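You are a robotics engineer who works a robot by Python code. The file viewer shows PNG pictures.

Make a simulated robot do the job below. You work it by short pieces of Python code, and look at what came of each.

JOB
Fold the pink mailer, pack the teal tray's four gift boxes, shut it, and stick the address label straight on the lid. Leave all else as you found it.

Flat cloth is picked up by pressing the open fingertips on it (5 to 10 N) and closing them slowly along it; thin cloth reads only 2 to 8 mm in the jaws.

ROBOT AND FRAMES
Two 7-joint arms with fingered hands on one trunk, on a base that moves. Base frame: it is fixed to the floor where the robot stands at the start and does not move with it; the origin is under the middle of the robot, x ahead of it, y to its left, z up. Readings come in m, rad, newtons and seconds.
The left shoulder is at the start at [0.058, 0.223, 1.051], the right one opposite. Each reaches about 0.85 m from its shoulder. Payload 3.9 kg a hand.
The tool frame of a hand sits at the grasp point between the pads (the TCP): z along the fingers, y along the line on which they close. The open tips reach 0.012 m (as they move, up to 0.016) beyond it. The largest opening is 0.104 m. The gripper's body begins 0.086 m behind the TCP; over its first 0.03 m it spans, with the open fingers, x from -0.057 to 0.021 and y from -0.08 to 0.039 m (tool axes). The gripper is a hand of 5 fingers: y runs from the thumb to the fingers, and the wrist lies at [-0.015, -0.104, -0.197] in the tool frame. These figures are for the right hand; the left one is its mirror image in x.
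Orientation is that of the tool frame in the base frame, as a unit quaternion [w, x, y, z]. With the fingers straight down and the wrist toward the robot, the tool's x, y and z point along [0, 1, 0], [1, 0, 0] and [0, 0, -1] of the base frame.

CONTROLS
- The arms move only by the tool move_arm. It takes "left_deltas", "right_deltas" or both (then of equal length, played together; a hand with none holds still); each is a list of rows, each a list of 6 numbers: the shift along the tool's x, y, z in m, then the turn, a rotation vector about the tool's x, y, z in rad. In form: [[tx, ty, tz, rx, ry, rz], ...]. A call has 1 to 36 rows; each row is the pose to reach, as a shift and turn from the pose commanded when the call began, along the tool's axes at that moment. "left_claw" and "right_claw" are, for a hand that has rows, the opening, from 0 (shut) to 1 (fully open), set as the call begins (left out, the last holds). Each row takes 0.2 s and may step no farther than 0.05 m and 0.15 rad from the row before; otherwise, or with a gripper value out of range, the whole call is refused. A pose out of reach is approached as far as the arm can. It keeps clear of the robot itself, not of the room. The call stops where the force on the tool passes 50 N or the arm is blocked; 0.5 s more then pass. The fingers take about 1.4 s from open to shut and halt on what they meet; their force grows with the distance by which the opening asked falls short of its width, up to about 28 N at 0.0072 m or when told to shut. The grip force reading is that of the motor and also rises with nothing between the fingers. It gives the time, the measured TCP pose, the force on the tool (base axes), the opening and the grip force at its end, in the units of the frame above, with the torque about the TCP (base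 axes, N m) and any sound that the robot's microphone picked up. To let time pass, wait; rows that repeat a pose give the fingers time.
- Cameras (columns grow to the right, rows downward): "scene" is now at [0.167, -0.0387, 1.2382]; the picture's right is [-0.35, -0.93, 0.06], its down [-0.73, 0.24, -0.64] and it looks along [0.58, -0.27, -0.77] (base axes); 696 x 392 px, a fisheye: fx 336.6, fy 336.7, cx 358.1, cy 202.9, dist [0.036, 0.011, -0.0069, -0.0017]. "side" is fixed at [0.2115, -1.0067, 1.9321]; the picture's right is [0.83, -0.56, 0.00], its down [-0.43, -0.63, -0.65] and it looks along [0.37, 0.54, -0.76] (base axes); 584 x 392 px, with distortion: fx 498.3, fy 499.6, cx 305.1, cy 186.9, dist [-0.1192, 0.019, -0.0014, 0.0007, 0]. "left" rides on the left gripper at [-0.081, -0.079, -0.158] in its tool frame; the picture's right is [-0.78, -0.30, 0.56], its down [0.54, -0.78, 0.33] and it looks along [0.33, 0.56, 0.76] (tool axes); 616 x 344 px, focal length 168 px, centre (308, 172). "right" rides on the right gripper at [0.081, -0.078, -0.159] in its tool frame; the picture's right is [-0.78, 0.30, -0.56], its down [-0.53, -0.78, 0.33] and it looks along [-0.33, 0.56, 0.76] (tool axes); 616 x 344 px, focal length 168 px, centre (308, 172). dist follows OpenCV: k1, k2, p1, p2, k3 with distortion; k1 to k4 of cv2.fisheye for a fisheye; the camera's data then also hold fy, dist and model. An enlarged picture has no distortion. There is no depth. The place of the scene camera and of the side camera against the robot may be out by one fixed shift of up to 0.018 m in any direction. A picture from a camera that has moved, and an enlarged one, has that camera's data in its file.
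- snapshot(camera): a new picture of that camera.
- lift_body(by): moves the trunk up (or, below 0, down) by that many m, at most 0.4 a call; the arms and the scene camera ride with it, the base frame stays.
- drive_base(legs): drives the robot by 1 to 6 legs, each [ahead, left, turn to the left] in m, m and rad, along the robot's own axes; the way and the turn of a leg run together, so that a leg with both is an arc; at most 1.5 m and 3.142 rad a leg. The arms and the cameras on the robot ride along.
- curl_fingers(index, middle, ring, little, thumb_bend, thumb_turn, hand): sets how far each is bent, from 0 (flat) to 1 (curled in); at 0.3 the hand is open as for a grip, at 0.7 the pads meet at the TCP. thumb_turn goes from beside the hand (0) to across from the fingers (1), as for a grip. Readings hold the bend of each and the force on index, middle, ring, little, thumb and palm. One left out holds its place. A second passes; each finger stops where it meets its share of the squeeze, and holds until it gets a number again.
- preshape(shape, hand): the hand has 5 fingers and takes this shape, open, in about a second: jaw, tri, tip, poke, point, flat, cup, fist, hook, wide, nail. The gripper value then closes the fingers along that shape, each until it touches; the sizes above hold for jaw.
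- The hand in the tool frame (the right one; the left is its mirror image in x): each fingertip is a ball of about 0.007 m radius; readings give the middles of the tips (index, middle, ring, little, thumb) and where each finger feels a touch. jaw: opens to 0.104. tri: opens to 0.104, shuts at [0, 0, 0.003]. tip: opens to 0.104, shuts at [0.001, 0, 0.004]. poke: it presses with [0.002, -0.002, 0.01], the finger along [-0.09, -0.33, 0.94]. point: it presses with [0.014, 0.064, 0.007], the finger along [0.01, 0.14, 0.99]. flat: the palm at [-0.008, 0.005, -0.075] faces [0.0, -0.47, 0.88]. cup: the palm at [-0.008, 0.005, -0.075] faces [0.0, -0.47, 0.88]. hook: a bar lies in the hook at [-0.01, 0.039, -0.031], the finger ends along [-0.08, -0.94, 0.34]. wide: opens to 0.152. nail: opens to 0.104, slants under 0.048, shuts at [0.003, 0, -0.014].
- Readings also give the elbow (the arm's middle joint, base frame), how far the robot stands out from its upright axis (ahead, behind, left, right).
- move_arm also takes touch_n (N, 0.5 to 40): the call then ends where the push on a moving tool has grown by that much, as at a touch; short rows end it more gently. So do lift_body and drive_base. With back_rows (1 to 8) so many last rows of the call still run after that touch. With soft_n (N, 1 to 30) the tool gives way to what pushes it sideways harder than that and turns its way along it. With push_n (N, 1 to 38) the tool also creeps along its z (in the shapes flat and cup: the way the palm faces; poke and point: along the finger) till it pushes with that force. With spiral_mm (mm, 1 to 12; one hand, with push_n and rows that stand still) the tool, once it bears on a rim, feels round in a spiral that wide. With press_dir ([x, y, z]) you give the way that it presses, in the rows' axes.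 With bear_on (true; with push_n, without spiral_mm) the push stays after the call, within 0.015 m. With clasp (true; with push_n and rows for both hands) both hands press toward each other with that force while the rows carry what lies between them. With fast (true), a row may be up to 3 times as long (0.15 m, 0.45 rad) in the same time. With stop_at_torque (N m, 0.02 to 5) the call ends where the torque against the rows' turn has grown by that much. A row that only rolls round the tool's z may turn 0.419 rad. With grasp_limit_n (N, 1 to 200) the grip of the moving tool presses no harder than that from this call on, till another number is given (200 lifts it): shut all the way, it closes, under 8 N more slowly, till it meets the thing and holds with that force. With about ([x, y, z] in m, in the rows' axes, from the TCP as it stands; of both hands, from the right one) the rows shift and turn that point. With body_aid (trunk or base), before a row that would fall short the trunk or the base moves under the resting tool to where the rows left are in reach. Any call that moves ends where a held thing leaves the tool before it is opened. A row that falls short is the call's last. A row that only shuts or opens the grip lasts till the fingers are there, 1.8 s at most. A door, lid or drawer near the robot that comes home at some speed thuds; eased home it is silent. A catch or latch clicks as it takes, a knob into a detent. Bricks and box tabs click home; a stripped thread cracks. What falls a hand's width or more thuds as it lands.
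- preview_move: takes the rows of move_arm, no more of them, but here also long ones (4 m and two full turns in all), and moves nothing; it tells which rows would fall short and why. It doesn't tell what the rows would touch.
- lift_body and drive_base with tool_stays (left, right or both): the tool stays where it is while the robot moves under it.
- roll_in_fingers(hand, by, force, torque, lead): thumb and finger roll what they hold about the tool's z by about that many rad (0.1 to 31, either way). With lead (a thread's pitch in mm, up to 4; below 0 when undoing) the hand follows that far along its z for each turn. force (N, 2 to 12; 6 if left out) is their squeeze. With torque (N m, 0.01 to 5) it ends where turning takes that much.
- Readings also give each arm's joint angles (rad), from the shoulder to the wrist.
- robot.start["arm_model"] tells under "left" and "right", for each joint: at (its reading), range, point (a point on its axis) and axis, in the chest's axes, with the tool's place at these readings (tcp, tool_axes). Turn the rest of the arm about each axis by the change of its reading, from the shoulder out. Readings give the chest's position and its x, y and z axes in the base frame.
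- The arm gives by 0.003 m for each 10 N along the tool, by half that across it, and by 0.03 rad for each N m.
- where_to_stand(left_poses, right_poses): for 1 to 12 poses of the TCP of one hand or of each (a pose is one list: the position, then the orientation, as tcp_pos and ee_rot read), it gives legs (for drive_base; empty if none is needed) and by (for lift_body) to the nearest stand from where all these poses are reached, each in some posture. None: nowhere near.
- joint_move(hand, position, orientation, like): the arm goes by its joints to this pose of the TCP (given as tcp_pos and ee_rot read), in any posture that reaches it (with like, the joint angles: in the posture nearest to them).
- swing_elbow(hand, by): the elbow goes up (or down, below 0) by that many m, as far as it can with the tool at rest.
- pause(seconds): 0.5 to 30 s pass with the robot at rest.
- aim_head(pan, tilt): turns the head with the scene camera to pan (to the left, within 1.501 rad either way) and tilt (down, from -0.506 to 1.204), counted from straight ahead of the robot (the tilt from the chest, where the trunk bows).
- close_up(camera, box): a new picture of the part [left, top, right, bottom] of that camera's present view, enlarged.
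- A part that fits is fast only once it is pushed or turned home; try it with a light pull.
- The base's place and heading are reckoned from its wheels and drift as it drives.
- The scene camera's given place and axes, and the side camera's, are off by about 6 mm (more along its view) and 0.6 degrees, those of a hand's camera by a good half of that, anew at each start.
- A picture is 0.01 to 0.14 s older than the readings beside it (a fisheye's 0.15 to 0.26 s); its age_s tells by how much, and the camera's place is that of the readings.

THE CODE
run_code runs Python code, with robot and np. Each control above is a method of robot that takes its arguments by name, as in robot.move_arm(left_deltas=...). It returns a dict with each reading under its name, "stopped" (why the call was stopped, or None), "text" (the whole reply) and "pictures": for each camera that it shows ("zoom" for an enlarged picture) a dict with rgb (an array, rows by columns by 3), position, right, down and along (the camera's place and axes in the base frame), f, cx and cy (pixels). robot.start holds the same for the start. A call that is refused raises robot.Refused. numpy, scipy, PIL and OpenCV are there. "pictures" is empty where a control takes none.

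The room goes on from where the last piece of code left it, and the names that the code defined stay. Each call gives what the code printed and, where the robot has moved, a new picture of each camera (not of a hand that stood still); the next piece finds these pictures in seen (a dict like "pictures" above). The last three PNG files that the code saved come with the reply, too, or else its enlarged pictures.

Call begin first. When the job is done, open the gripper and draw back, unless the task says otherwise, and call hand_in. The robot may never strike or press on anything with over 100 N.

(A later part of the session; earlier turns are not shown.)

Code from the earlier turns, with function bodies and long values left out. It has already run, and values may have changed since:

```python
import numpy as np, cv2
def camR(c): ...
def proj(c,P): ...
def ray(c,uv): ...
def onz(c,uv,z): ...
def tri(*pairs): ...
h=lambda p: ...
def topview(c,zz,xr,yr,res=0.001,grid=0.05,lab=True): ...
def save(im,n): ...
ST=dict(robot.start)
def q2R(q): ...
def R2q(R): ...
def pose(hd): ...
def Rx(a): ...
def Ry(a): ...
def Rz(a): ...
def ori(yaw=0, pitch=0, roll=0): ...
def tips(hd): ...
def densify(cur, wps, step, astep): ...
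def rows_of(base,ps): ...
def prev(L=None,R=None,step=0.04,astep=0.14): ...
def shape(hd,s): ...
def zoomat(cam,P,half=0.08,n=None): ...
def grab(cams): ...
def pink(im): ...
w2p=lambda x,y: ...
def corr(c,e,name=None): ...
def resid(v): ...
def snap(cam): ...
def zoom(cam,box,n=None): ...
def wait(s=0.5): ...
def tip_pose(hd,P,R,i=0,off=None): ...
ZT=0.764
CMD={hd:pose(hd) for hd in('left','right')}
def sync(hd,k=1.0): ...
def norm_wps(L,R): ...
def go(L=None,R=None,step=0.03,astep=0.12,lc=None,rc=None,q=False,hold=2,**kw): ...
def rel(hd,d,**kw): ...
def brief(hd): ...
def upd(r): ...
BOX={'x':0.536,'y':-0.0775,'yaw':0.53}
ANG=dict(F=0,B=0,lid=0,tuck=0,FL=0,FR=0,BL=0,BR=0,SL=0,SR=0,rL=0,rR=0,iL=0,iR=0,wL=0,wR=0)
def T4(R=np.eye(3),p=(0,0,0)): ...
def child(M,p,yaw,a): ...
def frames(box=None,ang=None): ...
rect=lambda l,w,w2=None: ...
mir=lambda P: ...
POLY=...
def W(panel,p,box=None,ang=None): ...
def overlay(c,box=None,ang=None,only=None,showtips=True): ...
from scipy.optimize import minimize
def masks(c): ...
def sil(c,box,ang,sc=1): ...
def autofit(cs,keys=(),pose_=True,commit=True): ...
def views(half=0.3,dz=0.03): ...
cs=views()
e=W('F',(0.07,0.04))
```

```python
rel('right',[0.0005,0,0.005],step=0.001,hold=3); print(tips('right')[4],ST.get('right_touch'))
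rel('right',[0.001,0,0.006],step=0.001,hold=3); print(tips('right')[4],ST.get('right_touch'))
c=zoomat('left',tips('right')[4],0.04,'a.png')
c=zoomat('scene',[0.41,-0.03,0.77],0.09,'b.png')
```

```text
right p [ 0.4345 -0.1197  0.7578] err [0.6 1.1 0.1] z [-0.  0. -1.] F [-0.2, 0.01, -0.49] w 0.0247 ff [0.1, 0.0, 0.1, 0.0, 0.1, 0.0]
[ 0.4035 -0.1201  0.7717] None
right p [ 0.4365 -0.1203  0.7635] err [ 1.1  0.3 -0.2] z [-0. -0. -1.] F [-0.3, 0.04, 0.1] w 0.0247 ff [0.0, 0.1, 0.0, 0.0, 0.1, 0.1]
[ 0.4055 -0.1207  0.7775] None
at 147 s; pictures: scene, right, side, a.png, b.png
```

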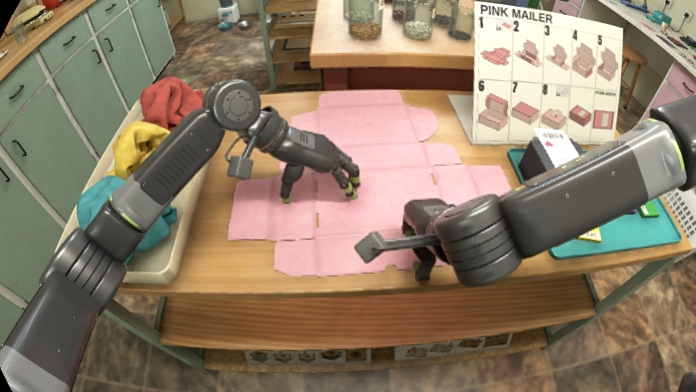

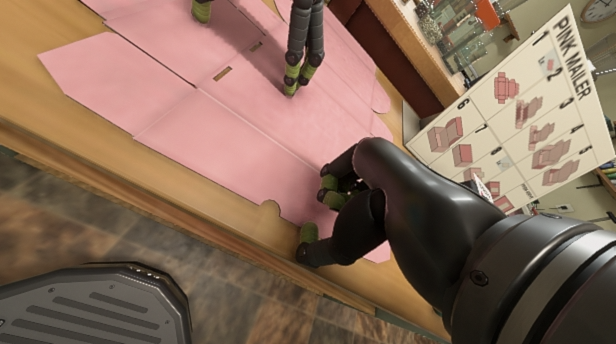

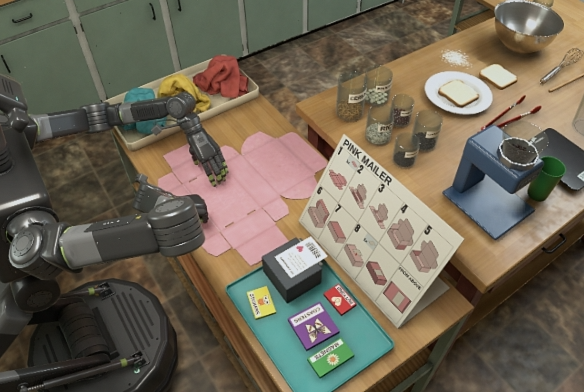

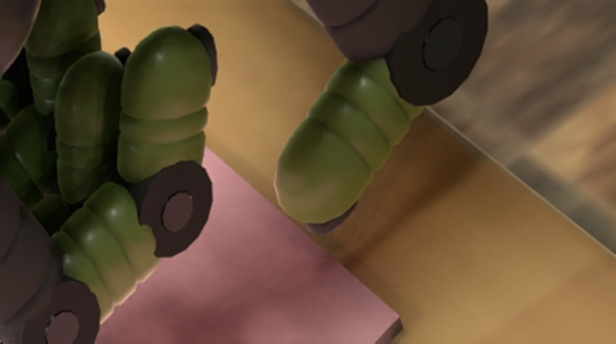

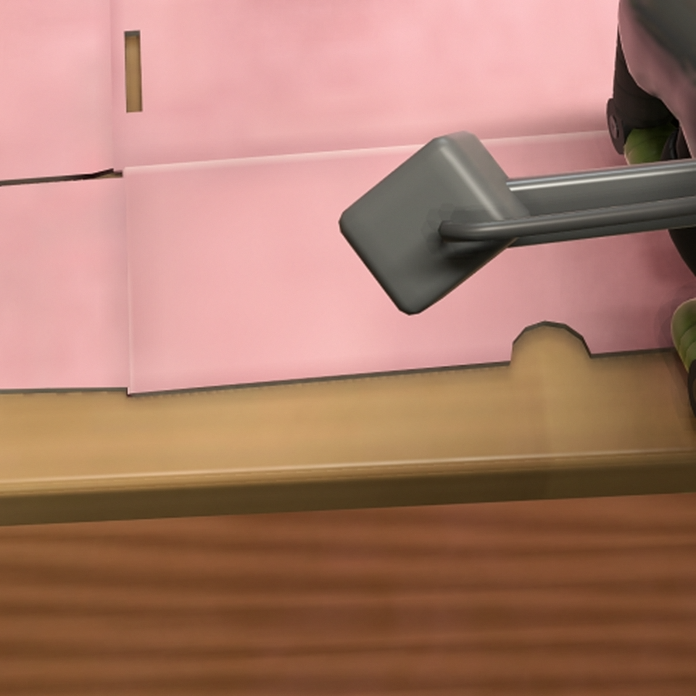

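```python
go(R=([0.36,-0.2,0.86],ori(10)),q=True)
cs=views(); autofit(cs)
rel('left',[0,0,0.012],q=True)
go(L=([0.55,-0.06,0.785],ori(-87.5,1.2)),q=True)
go(L=([0.55,-0.06,0.765],ori(-87.5,1.2)),step=0.002,touch_n=5)
rel('left',[0,0,-0.003],hold=3,step=0.002)
p,R=CMD['left']
go(L=(p+[-0.06,0,0],Rz(-BOX['yaw'])@R),step=0.005)
BOX['x']-=0.06;BOX['yaw']=0
cs=views(); autofit(cs); save(overlay(cs[0]),'a.png')
```

```text
SHORT [('right', array([ 0.0316,  0.0349, -0.0403]))] ['right hand out of reach, approached as far as the arm can: row 4 (row 4: joint 4 at its end (1 is at the shoulder); short by 0.032 m and 0.017 rad)', "right joints allow a turn about the tool's z of: [0.873, -0.873]", 'trunk travel left (down, up): [-0.173, 0.218]']
{'x': 0.5471, 'y': -0.0761, 'yaw': 3.0444} {}
STOPPED: stopped in row 11 (left hand): the force on the tool changed by as much as was asked; the commanded pose now lies on the row's line, as far along as the tool got
left p [ 0.5503 -0.0612  0.7731] err [0. 0. 0.] z [ 0.   -0.02 -1.  ] F [0.2, -0.02, 0.86] w 0.0974 ff [0.1, 0.1, 0.0, 0.0, 0.4, 0.0]
left p [ 0.5505 -0.0613  0.7735] err [ 0.2 -0.1  3.4] z [ 0.01 -0.03 -1.  ] F [-0.31, 1.37, 5.24] w 0.0973 ff [0.0, 3.6, 0.1, 0.0, 1.4, 0.1]
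left p [ 0.4903 -0.0622  0.7731] err [ 0. -1.  3.] z [ 0.01 -0.02 -1.  ] F [1.48, -0.01, 3.76] w 0.0948 ff [0.1, 1.3, 0.0, 0.0, 2.5, 0.1]
{'x': 0.5474, 'y': -0.0761, 'yaw': 3.0549} {}
at 166 s; pictures: scene, right, left, side, a.png
```

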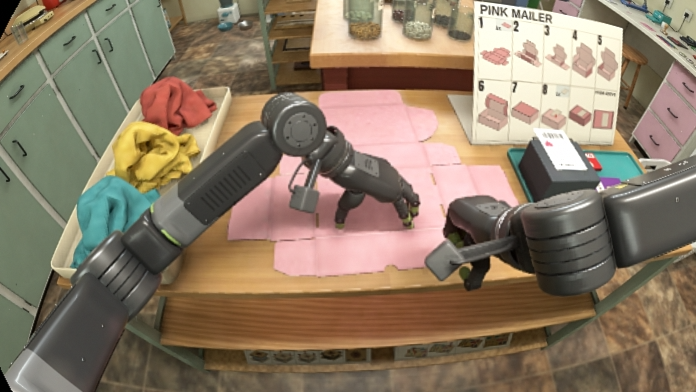

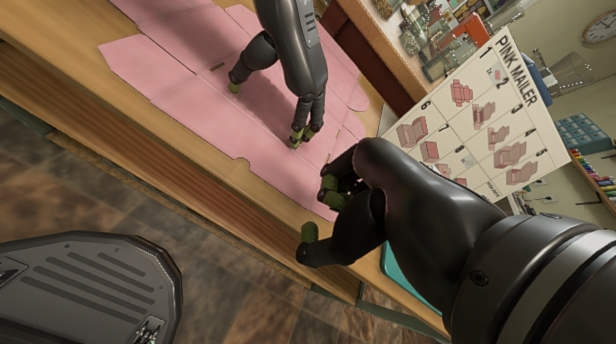

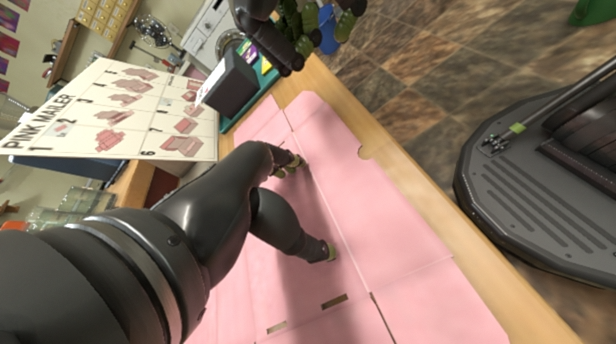

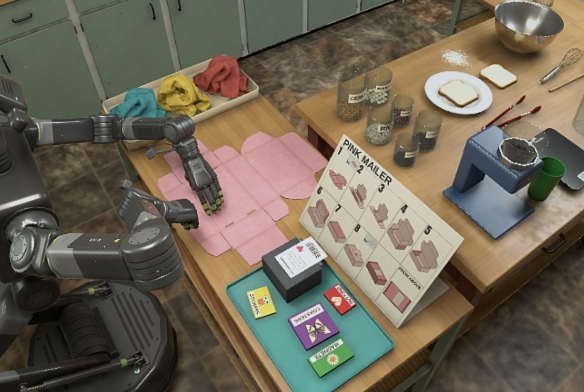

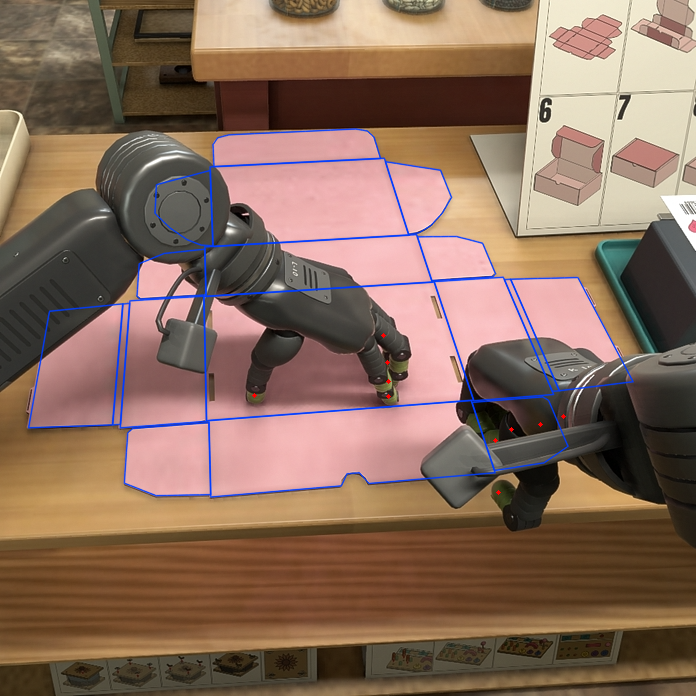

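```python
rel('left',[0,0.03,0.06],q=True)
r=upd(robot.lift_body(by=0.07)); wait(0.5); sync('left'); sync('right'); print(r['text'][-420:])
go(R=([0.42,-0.28,0.92],ori(20)))
shape('left','flat'); wait(0.8); print(ST['left_fingertips'])
Rl=ori(-30,0)
go(L=tip_pose('left',[0.60,-0.075,0.80],Rl,1)); print(tips('left'))
go(L=tip_pose('left',[0.60,-0.075,0.76],Rl,1),step=0.002,touch_n=5)
rel('left',[0,0,-0.005],hold=3,step=0.002); print(ST.get('left_touch'),ST['left_fingertips'])
rel('left',[-0.02,0,0],step=0.004,hold=3)
cs=views(); autofit(cs); save(overlay(cs[0]),'a.png')
```

```text
, -0.031, -0.0139]]
right_joint angles: [-0.819, 2.398, 0.663, 2.424, 0.81, -0.944, 1.805]
right_elbow: [0.2397, -0.4383, 1.2635]
trunk travel left (down, up): [-0.243, 0.149]
robot x, y, heading: [0.0018, 0.0014, 0.003]
stands out: [0.558, 0.398, 0.358, 0.514]
chest position: [-0.0035, -0.0011, 1.125]
chest axes: [[0.9963, 0.0001, -0.0857], [0.0, 1.0, 0.001], [0.0857, -0.001, 0.9963]]
head pan, tilt: [-0.051, 0.721]
right p [ 0.4169 -0.2796  0.9212] err [-2.2  0.3  0.8] z [ 0.   -0.01 -1.  ] F [0.07, -0.2, 0.08] w 0.0247 ff [0.0, 0.0, 0.0, 0.0, 0.0, 0.0]
[[-0.0109, 0.093, -0.0207], [0.0117, 0.1058, -0.0196], [0.0318, 0.0976, -0.0242], [0.0537, 0.0728, -0.0331], [-0.0418, 0.0561, -0.047]]
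left p [ 0.5018 -0.0309  0.7802] err [-0.5  0.9 -0.1] z [ 0.   -0.01 -1.  ] F [0.34, 0.3, 0.3] w 0.0 ff [0.0, 0.0, 0.0, 0.1, 0.1, 0.1]
[[ 0.577  -0.0866  0.8013]
 [ 0.5993 -0.0734  0.8002]
 [ 0.6022 -0.0518  0.8047]
 [ 0.5916 -0.0204  0.8134]
 [ 0.5309 -0.0945  0.8276]]
STOPPED: stopped in row 22 (left hand): the force on the tool changed by as much as was asked; the commanded pose now lies on the row's line, as far along as the tool got
left p [ 0.5027 -0.0315  0.7449] err [0. 0. 0.] z [ 0.02 -0.01 -1.  ] F [0.64, -0.22, 3.01] w 0.0961 ff [0.0, 3.2, 0.1, 0.0, 0.0, 0.1]
left p [ 0.5029 -0.0326  0.7425] err [ 0.2 -1.1  2.6] z [ 0.04 -0.02 -1.  ] F [-0.91, 0.0, 5.73] w 0.0961 ff [0.1, 6.1, 0.0, 0.1, 0.0, 0.1]
[None, [0.0101, 0.1072, -0.0157], None, None, None] [[-0.0117, 0.0957, -0.0255], [0.0104, 0.1066, -0.0201], [0.0314, 0.0977, -0.0247], [0.0555, 0.0726, -0.0333], [-0.0409, 0.0571, -0.047]]
left p [ 0.4858 -0.0319  0.7421] err [ 3.1 -0.4  2.2] z [ 0.04 -0.02 -1.  ] F [2.75, 0.09, 6.13] w 0.0961 ff [0.0, 6.4, 0.0, 0.1, 0.1, 0.0]
{'x': 0.5419, 'y': -0.0753, 'yaw': 3.1233} {}
at 186 s; pictures: scene, right, left, side, a.png
```

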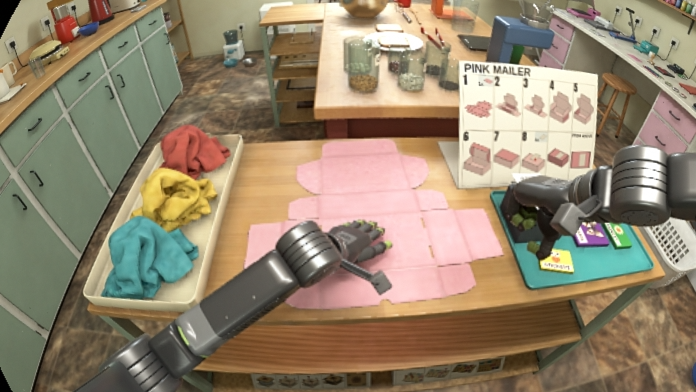

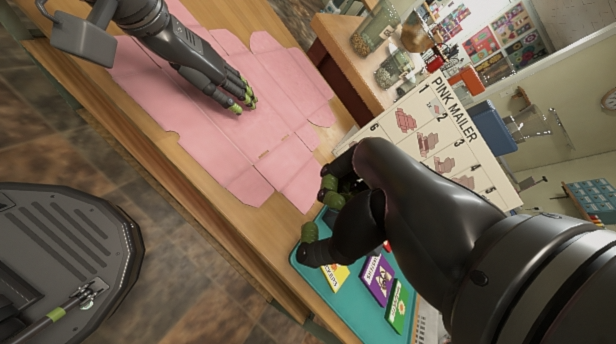

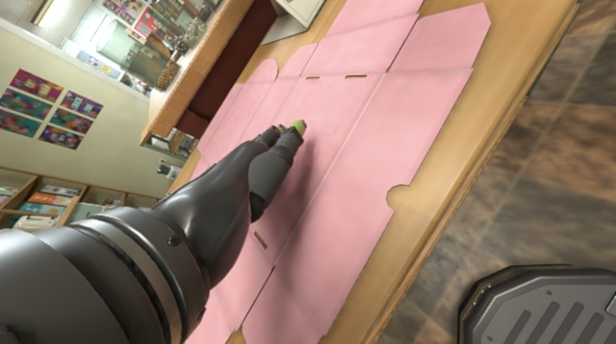

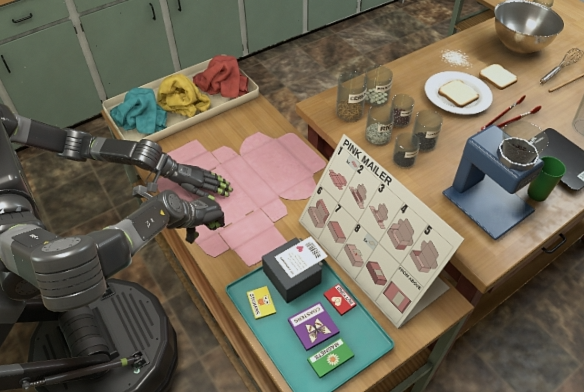

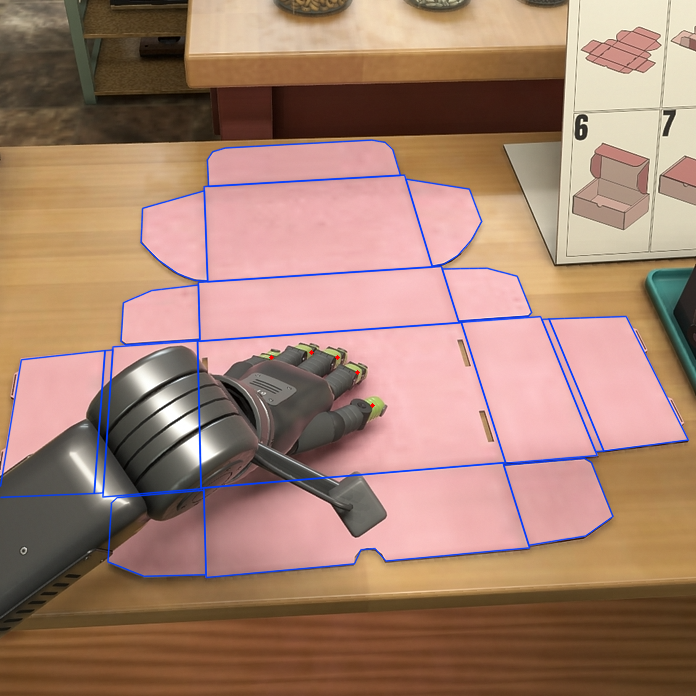

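```python
def Bp(u,v,h=0): return W('base',(u,v,h))
rel('left',[0,0.05,0.08],q=True)
shape('left','point'); shape('right','point'); wait(0.6)
print(ST['left_fingertips'][0],ST['right_fingertips'][0])
PT={'left':np.array([-0.0135,0.0635,0.0005]),'right':np.array([0.0135,0.0635,0.0005])}
def pt(hd,P,R): return tip_pose(hd,P,R,off=PT[hd])
Rl,Rr=ori(-20),ori(20)
prev(L=[pt('left',Bp(0.155,0.15,0.04),Rl),pt('left',Bp(0.08,0.15,0.0),Rl)],R=[pt('right',Bp(0.155,-0.15,0.04),Rr),pt('right',Bp(0.08,-0.15,0.0),Rr)])
go(L=pt('left',Bp(0.155,0.15,0.05),Rl),R=pt('right',Bp(0.155,-0.15,0.08),Rr))
go(L=pt('left',Bp(0.155,0.15,0.02),Rl),R=pt('right',Bp(0.155,-0.15,0.02),Rr))
cs=views(); save(overlay(cs[0]),'a.png')
```

```text
[-0.0132, 0.0627, 0.0006] [0.0147, 0.0628, -0.0005]
right hand would fall short: row 1, 2 (row 1: joint 1, 2 at its end (1 is at the shoulder); short by 0.031 m and 0.0 rad; another posture of the arm reaches the last pose; with body_aid the robot looks for a place from which the rows are in reach)
left fingertips at the last pose, as now bent (base frame): [[0.615, 0.08, 0.766], [0.557, 0.127, 0.823], [0.56, 0.142, 0.828], [0.564, 0.153, 0.833], [0.583, 0.087, 0.793]]
right fingertips at the last pose, as now bent (base frame): [[0.63, -0.222, 0.765], [0.572, -0.268, 0.823], [0.575, -0.283, 0.829], [0.579, -0.294, 0.833], [0.599, -0.229, 0.792]]
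left p [0.6342 0.1176 0.8117] err [ 0.5  0.2 -2. ] z [-0.01 -0.   -1.  ] F None w 0.0 ff [0.0, 0.0, 0.0, 0.0, 0.0, 0.1]
right p [ 0.6444 -0.2518  0.8498] err [-3.8 -0.5  3.7] z [ 0. -0. -1.] F None w 0.096 ff [0.0, 0.1, 0.0, 0.0, 0.0, 0.0]
SHORT [('left', array([ 0.0011, -0.0003,  0.0171])), ('right', array([-0.0074, -0.0014,  0.0635]))] ['right hand out of reach, approached as far as the arm can: row 1 (row 1: joint 1, 2 at its end (1 is at the shoulder); short by 0.018 m and 0.0 rad)', "left joints allow a turn about the tool's z of: [1.222, -1.745]", "right joints allow a turn about the tool's z of: [0.0, 0.0]", 'trunk travel left (down, up): [-0.242, 0.149]']
left p [0.6346 0.1168 0.8019] err [0. 0. 0.] z [-0.01  0.   -1.  ] F [-0.04, -0.24, -0.44] w 0.0 ff [0.1, 0.0, 0.0, 0.0, 0.0, 0.0]
right p [ 0.6424 -0.2523  0.848 ] err [0. 0. 0.] z [ 0.   -0.01 -1.  ] F [0.32, 0.33, -0.2] w 0.096 ff [0.0, 0.1, 0.0, 0.0, 0.2, 0.0]
at 194 s; pictures: scene, right, left, side, a.png
```

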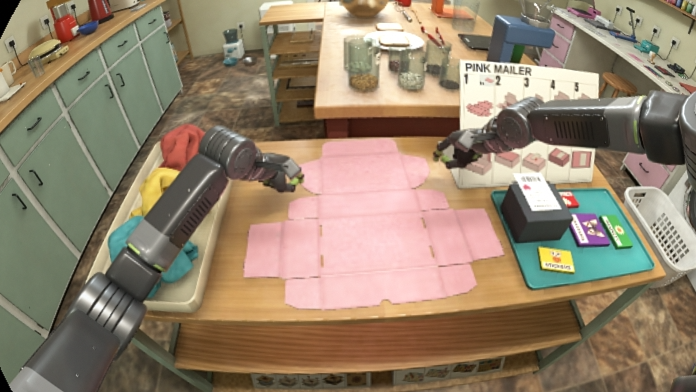

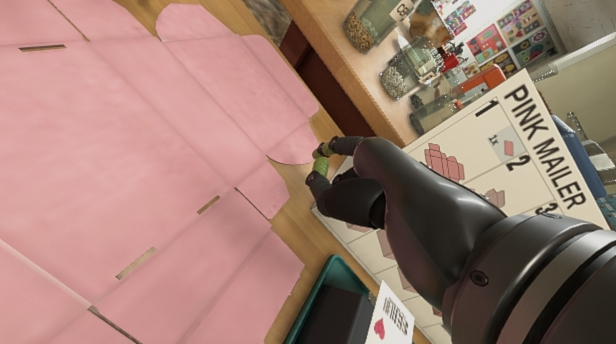

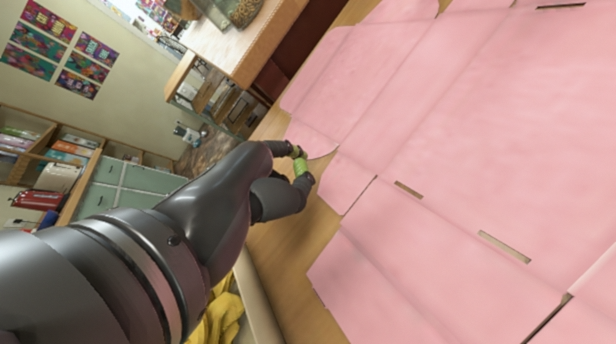

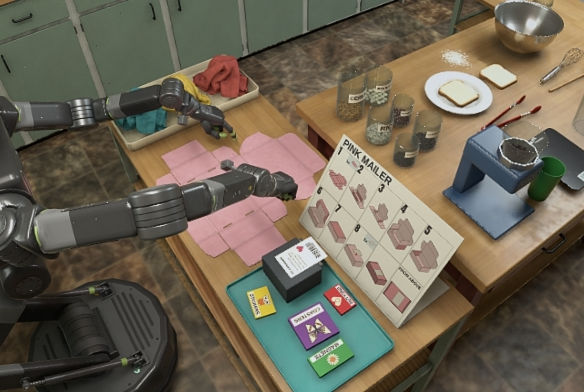

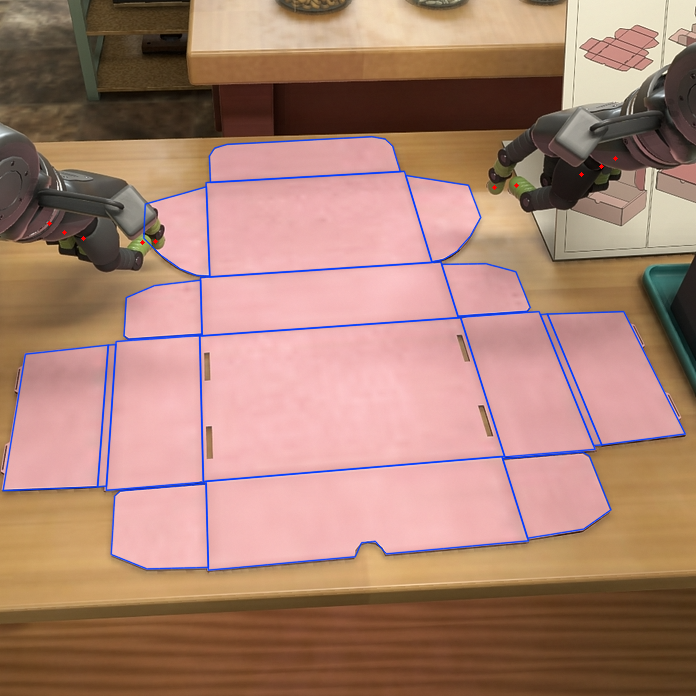

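```python
print(ST['left_joint angles'],ST['right_joint angles'])
go(R=[([0.58,-0.25,0.95],ori(20)),([0.43,-0.32,1.03],ori(20))])
print(ST['right_joint angles'])
r=upd(robot.joint_move(hand='right',position=[0.43,-0.32,1.03],orientation=R2q(ori(20)),like=[1.43,1.13,-0.55,2.0,1.47,-1.71,0.42]))
print(r['stopped']); wait(0.5); sync('right'); sync('left'); print(ST['right_joint angles'],ST['right_elbow']); brief('right')
```

```text
[0.969, 0.335, -0.74, 1.309, 0.632, -1.211, 0.239] [-1.154, 2.555, 0.668, 1.304, 1.953, -0.363, 0.199]
right p [ 0.4306 -0.3181  1.0262] err [ 0.4  1.3 -2.7] z [-0.    0.01 -1.  ] F [-0.74, -0.42, -0.19] w 0.096 ff [0.0, 0.0, 0.1, 0.0, 0.0, 0.1]
[-0.187, 1.902, 0.424, 2.093, 1.71, -0.913, 0.354]
None
[1.203, 1.337, -0.707, 2.093, 1.466, -1.388, 0.361] [0.1189, -0.5385, 1.1008]
right p [ 0.4307 -0.3208  1.03  ] err [0. 0. 0.] z [ 0. -0. -1.] F [0.15, -0.12, -0.09] w 0.096 ff [0.1, 0.0, 0.0, 0.0, 0.0, 0.0]
at 201 s; pictures: scene, right, side
```

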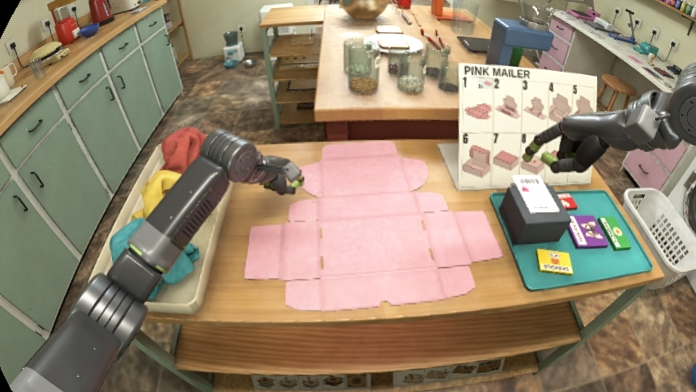

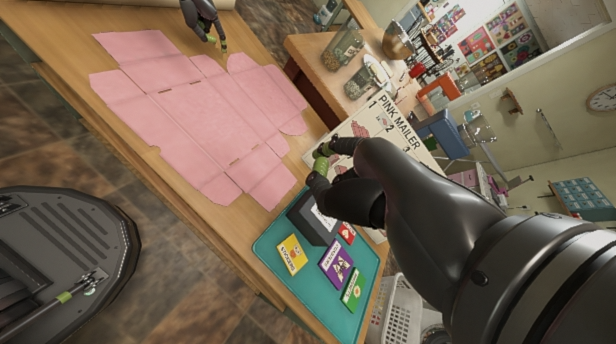

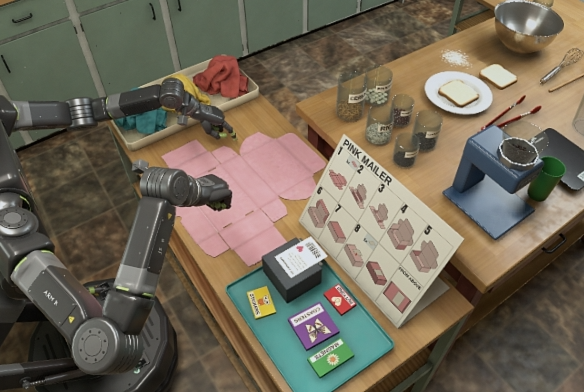

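```python
go(R=pt('right',Bp(0.155,-0.15,0.07),Rr),q=True)
go(L=pt('left',Bp(0.155,0.15,0.02),Rl),R=pt('right',Bp(0.155,-0.15,0.02),Rr))
go(L=pt('left',Bp(0.155,0.15,-0.006),Rl),step=0.002,touch_n=2); print(tips('left')[0])
go(R=pt('right',Bp(0.155,-0.15,-0.006),Rr),step=0.002,touch_n=2); print(tips('right')[0])
zl=(CMD['left'][0]+CMD['left'][1]@PT['left'])[2]; zr=(CMD['right'][0]+CMD['right'][1]@PT['right'])[2]
xg=0.489+0.137+0.005
go(L=pt('left',[xg,-0.0775+0.15,zl],Rl),R=pt('right',[xg,-0.0775-0.15,zr],Rr),step=0.004)
BOX['x']=0.489;BOX['yaw']=0
cs=views(); autofit(cs); save(overlay(cs[0]),'a.png'); print(ST['right_joint angles'])
```

```text
left p [0.6346 0.1171 0.7833] err [ 0.8 -0.2 -0.8] z [ 0.  0. -1.] F [0.39, 0.06, -0.11] w 0.0 ff [0.0, 0.1, 0.0, 0.1, 0.1, 0.0]
right p [ 0.6493 -0.2478  0.7833] err [-0.4  2.3 -0.8] z [ 0. -0. -1.] F [-0.38, 0.07, -0.14] w 0.096 ff [0.1, 0.0, 0.0, 0.1, 0.0, 0.1]
STOPPED: stopped in row 13 (left hand): the force on the tool changed by as much as was asked; the commanded pose now lies on the row's line, as far along as the tool got
left p [0.6349 0.1175 0.7636] err [0. 0. 0.] z [ 0.01 -0.   -1.  ] F [0.44, -0.09, 1.32] w 0.0959 ff [1.3, 0.1, 0.0, 0.1, 0.1, 0.1]
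[0.6893 0.0836 0.7635]
STOPPED: stopped in row 12 (right hand): the force on the tool changed by as much as was asked; the commanded pose now lies on the row's line, as far along as the tool got
right p [ 0.6494 -0.2489  0.7654] err [0. 0. 0.] z [ 0.  0. -1.] F [0.14, 0.51, 1.3] w 0.096 ff [1.5, 0.0, 0.0, 0.1, 0.1, 0.0]
[ 0.7041 -0.2138  0.7657]
left p [0.5741 0.1075 0.7671] err [-1.8  0.6  3. ] z [ 0.01  0.   -1.  ] F [-0.02, 0.1, 0.21] w 0.0001 ff [0.7, 0.1, 0.0, 0.0, 0.1, 0.0]
right p [ 0.5757 -0.2619  0.7645] err [-0.2  0.  -1. ] z [ 0.  0. -1.] F [0.23, 0.16, 1.07] w 0.0 ff [1.6, 0.0, 0.1, 0.1, 0.0, 0.0]
{'x': 0.4846, 'y': -0.0765, 'yaw': 0.0336} {}
[0.922, 0.834, -0.981, 1.527, 0.951, -0.922, 0.258]
at 216 s; pictures: scene, right, left, side, a.png
```

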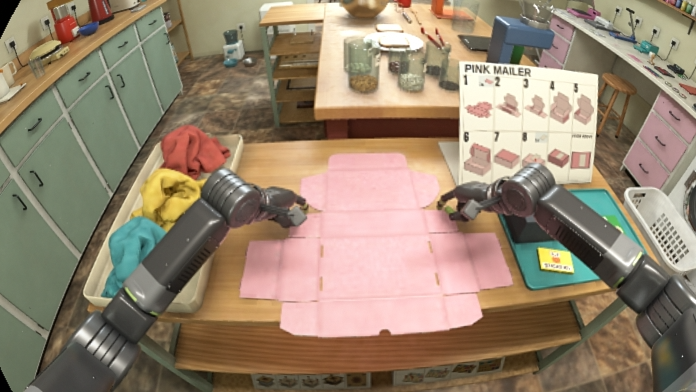

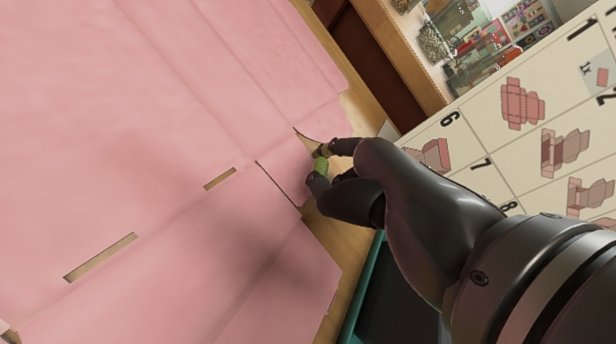

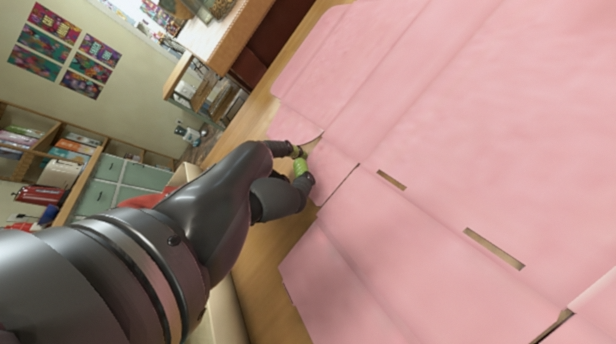

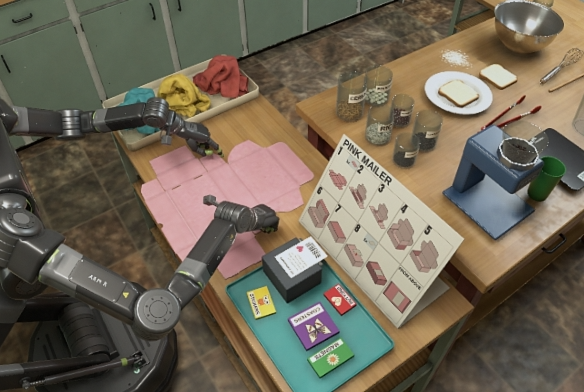

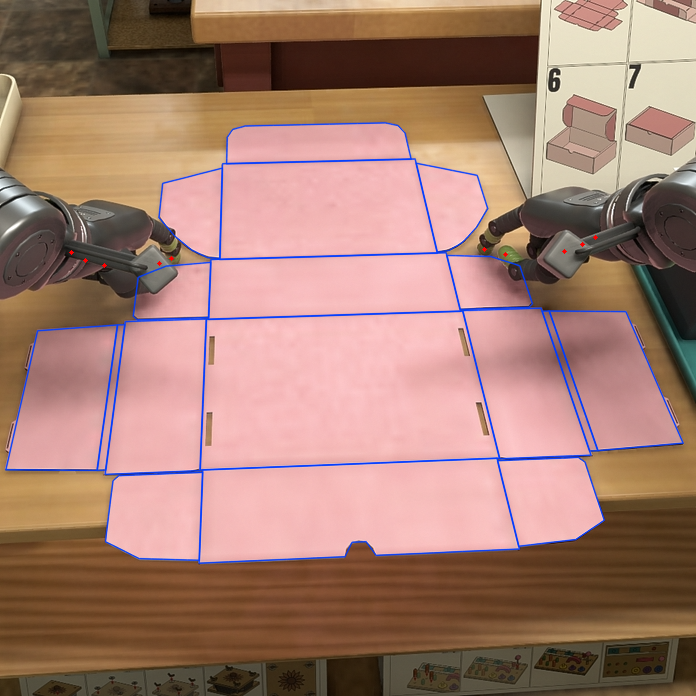

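```python
ZT=0.763
go(L=(CMD['left'][0]+[0.004,0,0.05],None),R=(CMD['right'][0]+[0.004,0,0.06],None),q=True)
shape('left','jaw')
def hook(hd):
    shape(hd,'nail'); go(**{hd[0].upper():CMD[hd],hd[0]+'c':0.44},q=True); upd(robot.curl_fingers(index=0.95,hand=hd)); wait(0.5); print(ST[hd+'_fingertips'])
go(R=([0.45,-0.2,0.86],ori(10,10)),q=True)
hook('right')
TH={'right':np.array([0.0005,-0.0307,-0.0137]),'left':np.array([-0.0005,-0.0307,-0.0137])}
def th(hd,P,R): return tip_pose(hd,P,R,off=TH[hd])
def pin(hd,P,R,extra=0.005):
    k=hd[0].upper()
    go(**{k:([P[0],P[1],P[2]+0.022],R)},q=True)
    go(**{k:([P[0],P[1],P[2]-0.005],R)},step=0.002,touch_n=4,q=True)
    rel(hd,[0,0,-extra],step=0.002,hold=3)
go(L=([0.50,0.01,0.82],ori(-88,1.2)),lc=1.0,q=True)
pin('left',[0.497,0.01,ZT],ori(-88,1.2))
Rr=ori(10,10)
w=[th('right',[0.32,-0.15,0.83],Rr),th('right',[0.32,-0.15,0.742],Rr),th('right',[0.356,-0.15,0.742],Rr)]
prev(R=w)
```

```text
[[0.0044, -0.0083, -0.0452], [-0.0096, -0.004, -0.0472], [-0.0248, -0.0073, -0.0558], [-0.0363, -0.008, -0.0613], [0.0, -0.0305, -0.0148]]
STOPPED: stopped in row 9 (left hand): the force on the tool changed by as much as was asked; the commanded pose now lies on the row's line, as far along as the tool got
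left p [0.4967 0.0097 0.7719] err [ 0.4 -2.8  4.3] z [ 0.01 -0.03 -1.  ] F [-0.18, 0.67, 6.82] w 0.0953 ff [0.1, 5.0, 0.0, 0.0, 2.2, 0.0]
right hand would fall short: row 1 (row 1: joint 4 at its end (1 is at the shoulder); short by 0.015 m and 0.0 rad; another posture of the arm reaches the last pose; with body_aid the robot looks for a place from which the rows are in reach)
right fingertips at the last pose, as now bent (base frame): [[0.368, -0.145, 0.78], [0.378, -0.157, 0.779], [0.377, -0.173, 0.787], [0.377, -0.184, 0.792], [0.356, -0.15, 0.742]]
at 233 s; pictures: scene, right, left, side
```

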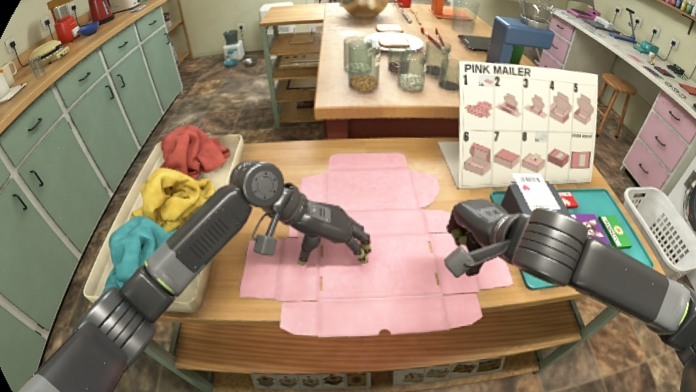

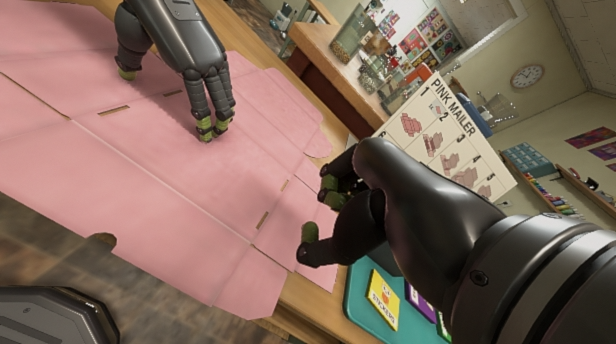

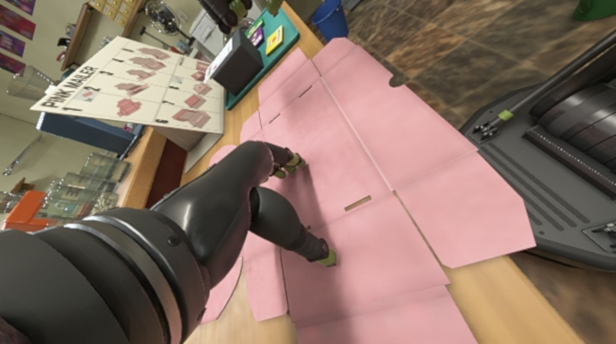

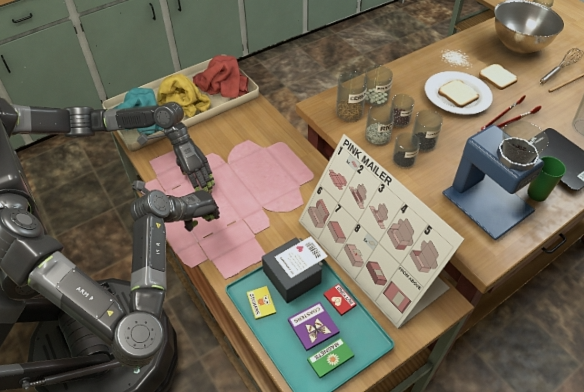

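```python
Rr=ori(10,16)
def onpanel(panel,a,r,s,off=-0.010,extra=None):
    an={panel:a}; an.update(extra or {}); return W(panel,(r,s,off),ang=an)
w=[th('right',[0.36,-0.15,0.80],Rr),th('right',[0.325,-0.15,0.785],Rr),th('right',[0.325,-0.15,0.748],Rr),th('right',[0.355,-0.15,0.748],Rr)]
r=go(R=w,step=0.012); print(tips('right')[4])
assert not r['stopped']
go(R=[th('right',onpanel('F',a,0.056,0.07),Rr) for a in range(0,46,5)],step=0.006,hold=5); print(ST.get('right_touch'))
ANG['F']=45; save(overlay(views()[0]),'a.png')
```

```text
right p [ 0.3874 -0.1464  0.7431] err [-0.3 -1.2 -0.1] z [ 0.27  0.04 -0.96] F [0.12, 0.26, 0.1] w 0.0251 ff [0.0, 0.0, 0.1, 0.0, 0.1, 0.1]
[ 0.3545 -0.152   0.7489]
right p [ 0.3967 -0.1433  0.7895] err [-2.2 -2.  -1.3] z [ 0.27  0.04 -0.96] F [-2.53, -1.9, -4.55] w 0.0265 ff [0.0, 0.0, 0.0, 0.0, 5.1, 0.0]
[None, None, None, None, [0.0002, -0.0295, -0.0169]]
at 245 s; pictures: scene, right, left, side, a.png
```

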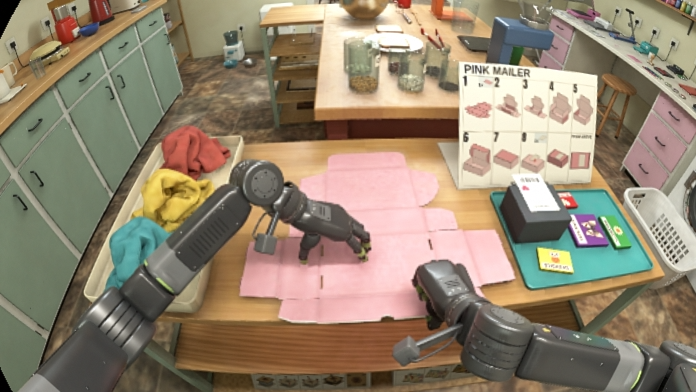

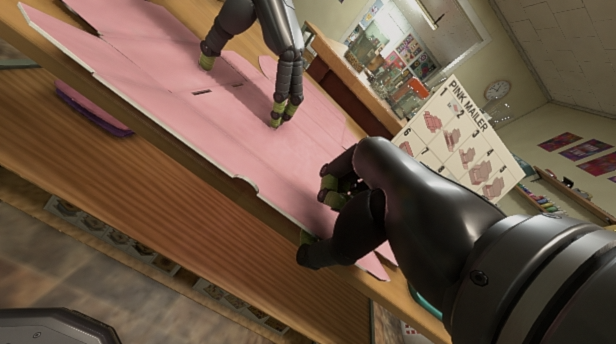

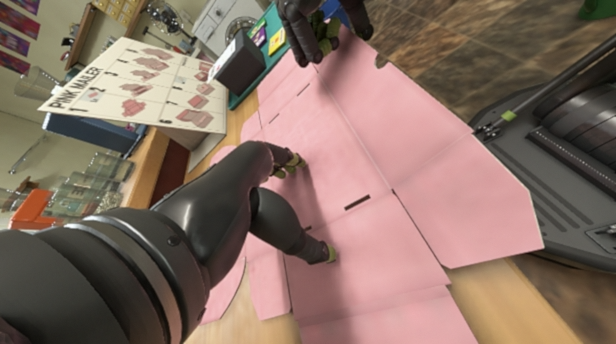

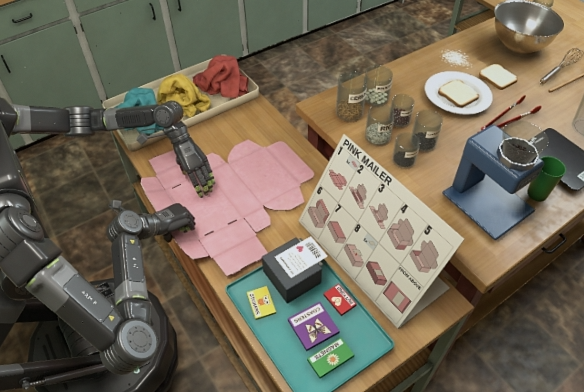

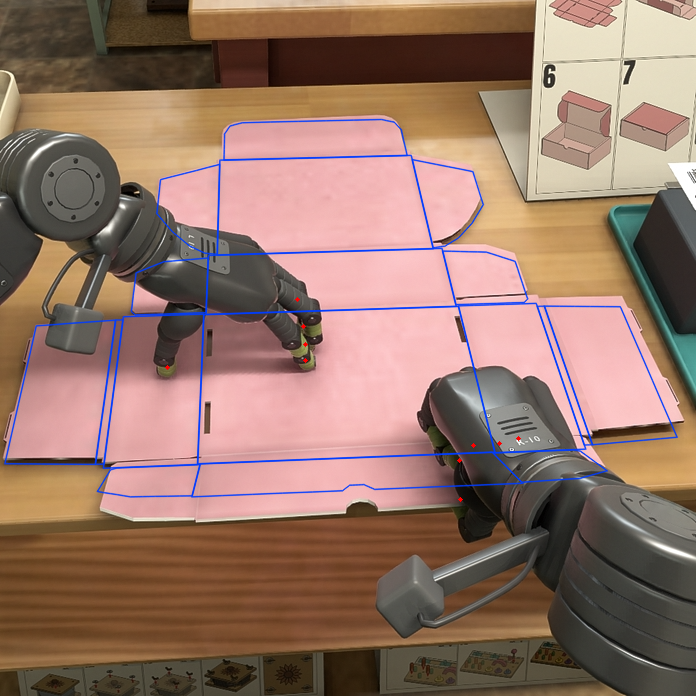

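```python
c1=zoomat('side',[0.42,-0.15,0.78],0.16,'b.png')
for a in [35,25,15,5,0]:
    go(R=th('right',onpanel('F',a,0.056,0.07),Rr),step=0.006,hold=4)
    if ST['right_finger forces'][4]<0.3: break
cs=views(); ANG['F']=10; autofit(cs,['F']); save(overlay(cs[0]),'a.png')
```

```text
right p [ 0.3951 -0.1425  0.7822] err [ 1.2 -1.2 -0. ] z [ 0.27  0.04 -0.96] F [-0.17, 0.03, -3.14] w 0.0265 ff [0.0, 0.0, 0.0, 0.0, 3.0, 0.1]
right p [ 0.3909 -0.1421  0.7725] err [ 0.3 -0.8 -0.4] z [ 0.27  0.04 -0.96] F [0.22, -0.23, -2.01] w 0.0258 ff [0.0, 0.0, 0.0, 0.0, 2.0, 0.0]
right p [ 0.3893 -0.1433  0.7609] err [ 0.3 -1.4 -1.6] z [ 0.27  0.04 -0.96] F [-0.32, 0.0, -0.36] w 0.0255 ff [0.1, 0.0, 0.1, 0.1, 0.2, 0.1]
{'x': 0.4856, 'y': -0.0769, 'yaw': 0.0395} {'F': 14.0}
at 255 s; pictures: scene, right, left, side, b.png, a.png
```

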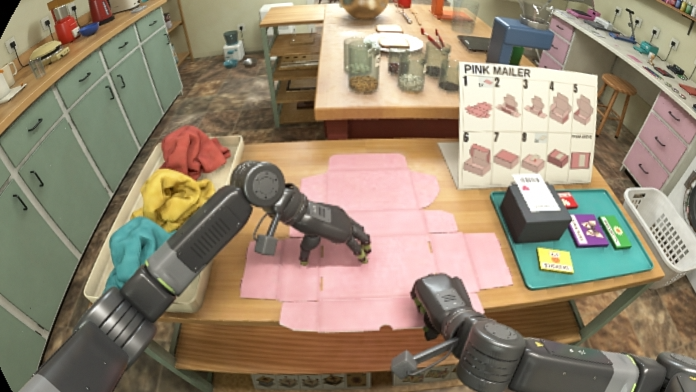

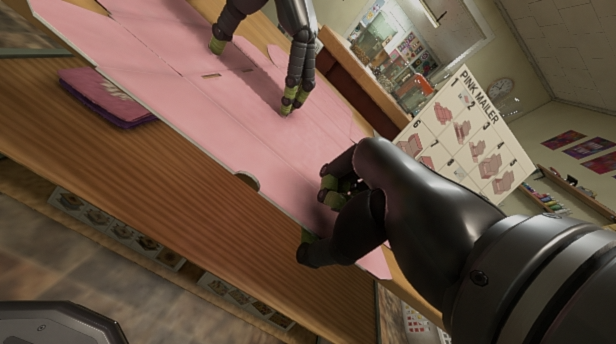

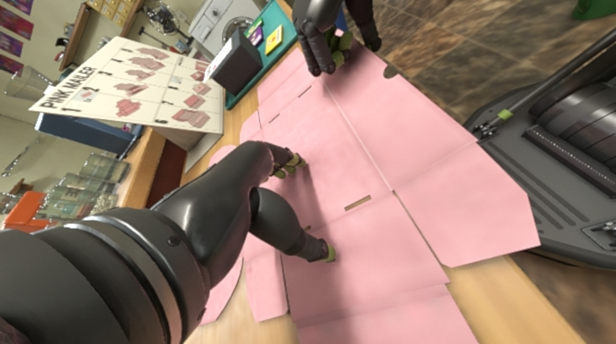

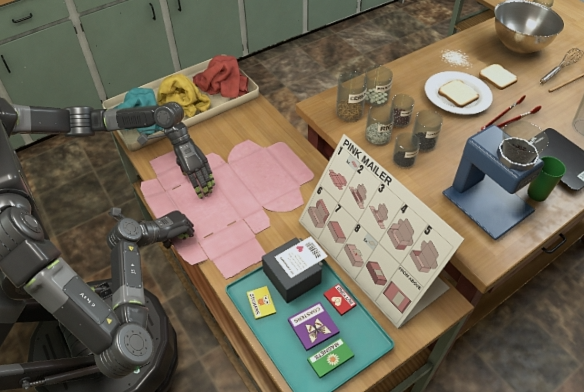

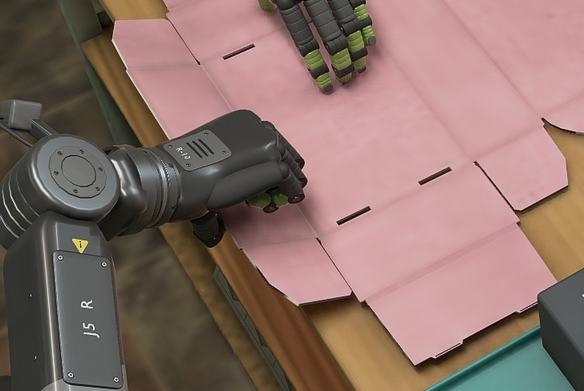

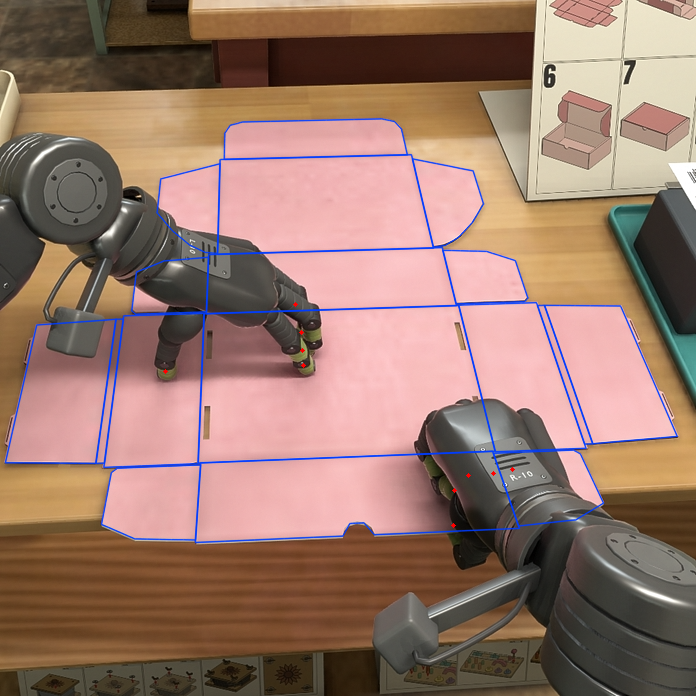

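```python
rel('left',[0,0,0.015],q=True)
pin('left',[0.452,-0.025,ZT],ori(-90,0.3),extra=0.011)
Rr=ori(3,16)
go(R=th('right',onpanel('F',12,0.056,0.075),Rr),step=0.006,q=True)
for a0,a1 in [(15,40),(45,65),(70,90)]:
    go(R=[th('right',onpanel('F',a,0.056,0.075,-0.009),Rr) for a in range(a0,a1+1,5)],step=0.006,hold=4); print('  ',ST.get('right_touch'),ST['left_finger forces'])
ANG['F']=90; cs=views(); save(overlay(cs[0]),'a.png'); save(overlay(cs[1]),'b.png')
```

```text
STOPPED: stopped in row 9 (left hand): the force on the tool changed by as much as was asked; the commanded pose now lies on the row's line, as far along as the tool got
left p [ 0.4509 -0.0272  0.7729] err [-1.  -1.5  9.9] z [ 0.01 -0.03 -1.  ] F [-0.54, 3.49, 17.03] w 0.0949 ff [0.0, 15.9, 0.1, 0.0, 1.8, 0.0]
right p [ 0.3985 -0.1507  0.7852] err [ 0.2 -0.  -2.2] z [ 0.28  0.01 -0.96] F [-1.06, -0.56, -5.23] w 0.0266 ff [0.0, 0.0, 0.0, 0.1, 4.3, 0.1]
   [None, None, None, None, [0.0009, -0.0274, -0.0174]] [0.0, 13.1, 0.0, 0.1, 4.2, 0.0]
right p [ 0.4144 -0.1494  0.8053] err [-0.7  1.3  0.1] z [ 0.28  0.01 -0.96] F [-2.74, -1.34, -4.01] w 0.0266 ff [0.1, 0.0, 0.0, 0.0, 4.2, 0.1]
   [None, None, None, None, [0.0003, -0.0265, -0.0152]] [0.1, 12.8, 0.0, 0.0, 4.0, 0.1]
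right p [ 0.4379 -0.1507  0.815 ] err [-0.1 -0.   0.7] z [ 0.28  0.01 -0.96] F [-3.71, -0.66, -2.69] w 0.0267 ff [0.0, 0.0, 0.0, 0.0, 3.9, 0.0]
   [None, None, None, None, [0.0003, -0.0272, -0.0108]] [0.0, 11.8, 0.0, 0.0, 4.6, 0.1]
at 275 s; pictures: scene, right, left, side, a.png, b.png
```

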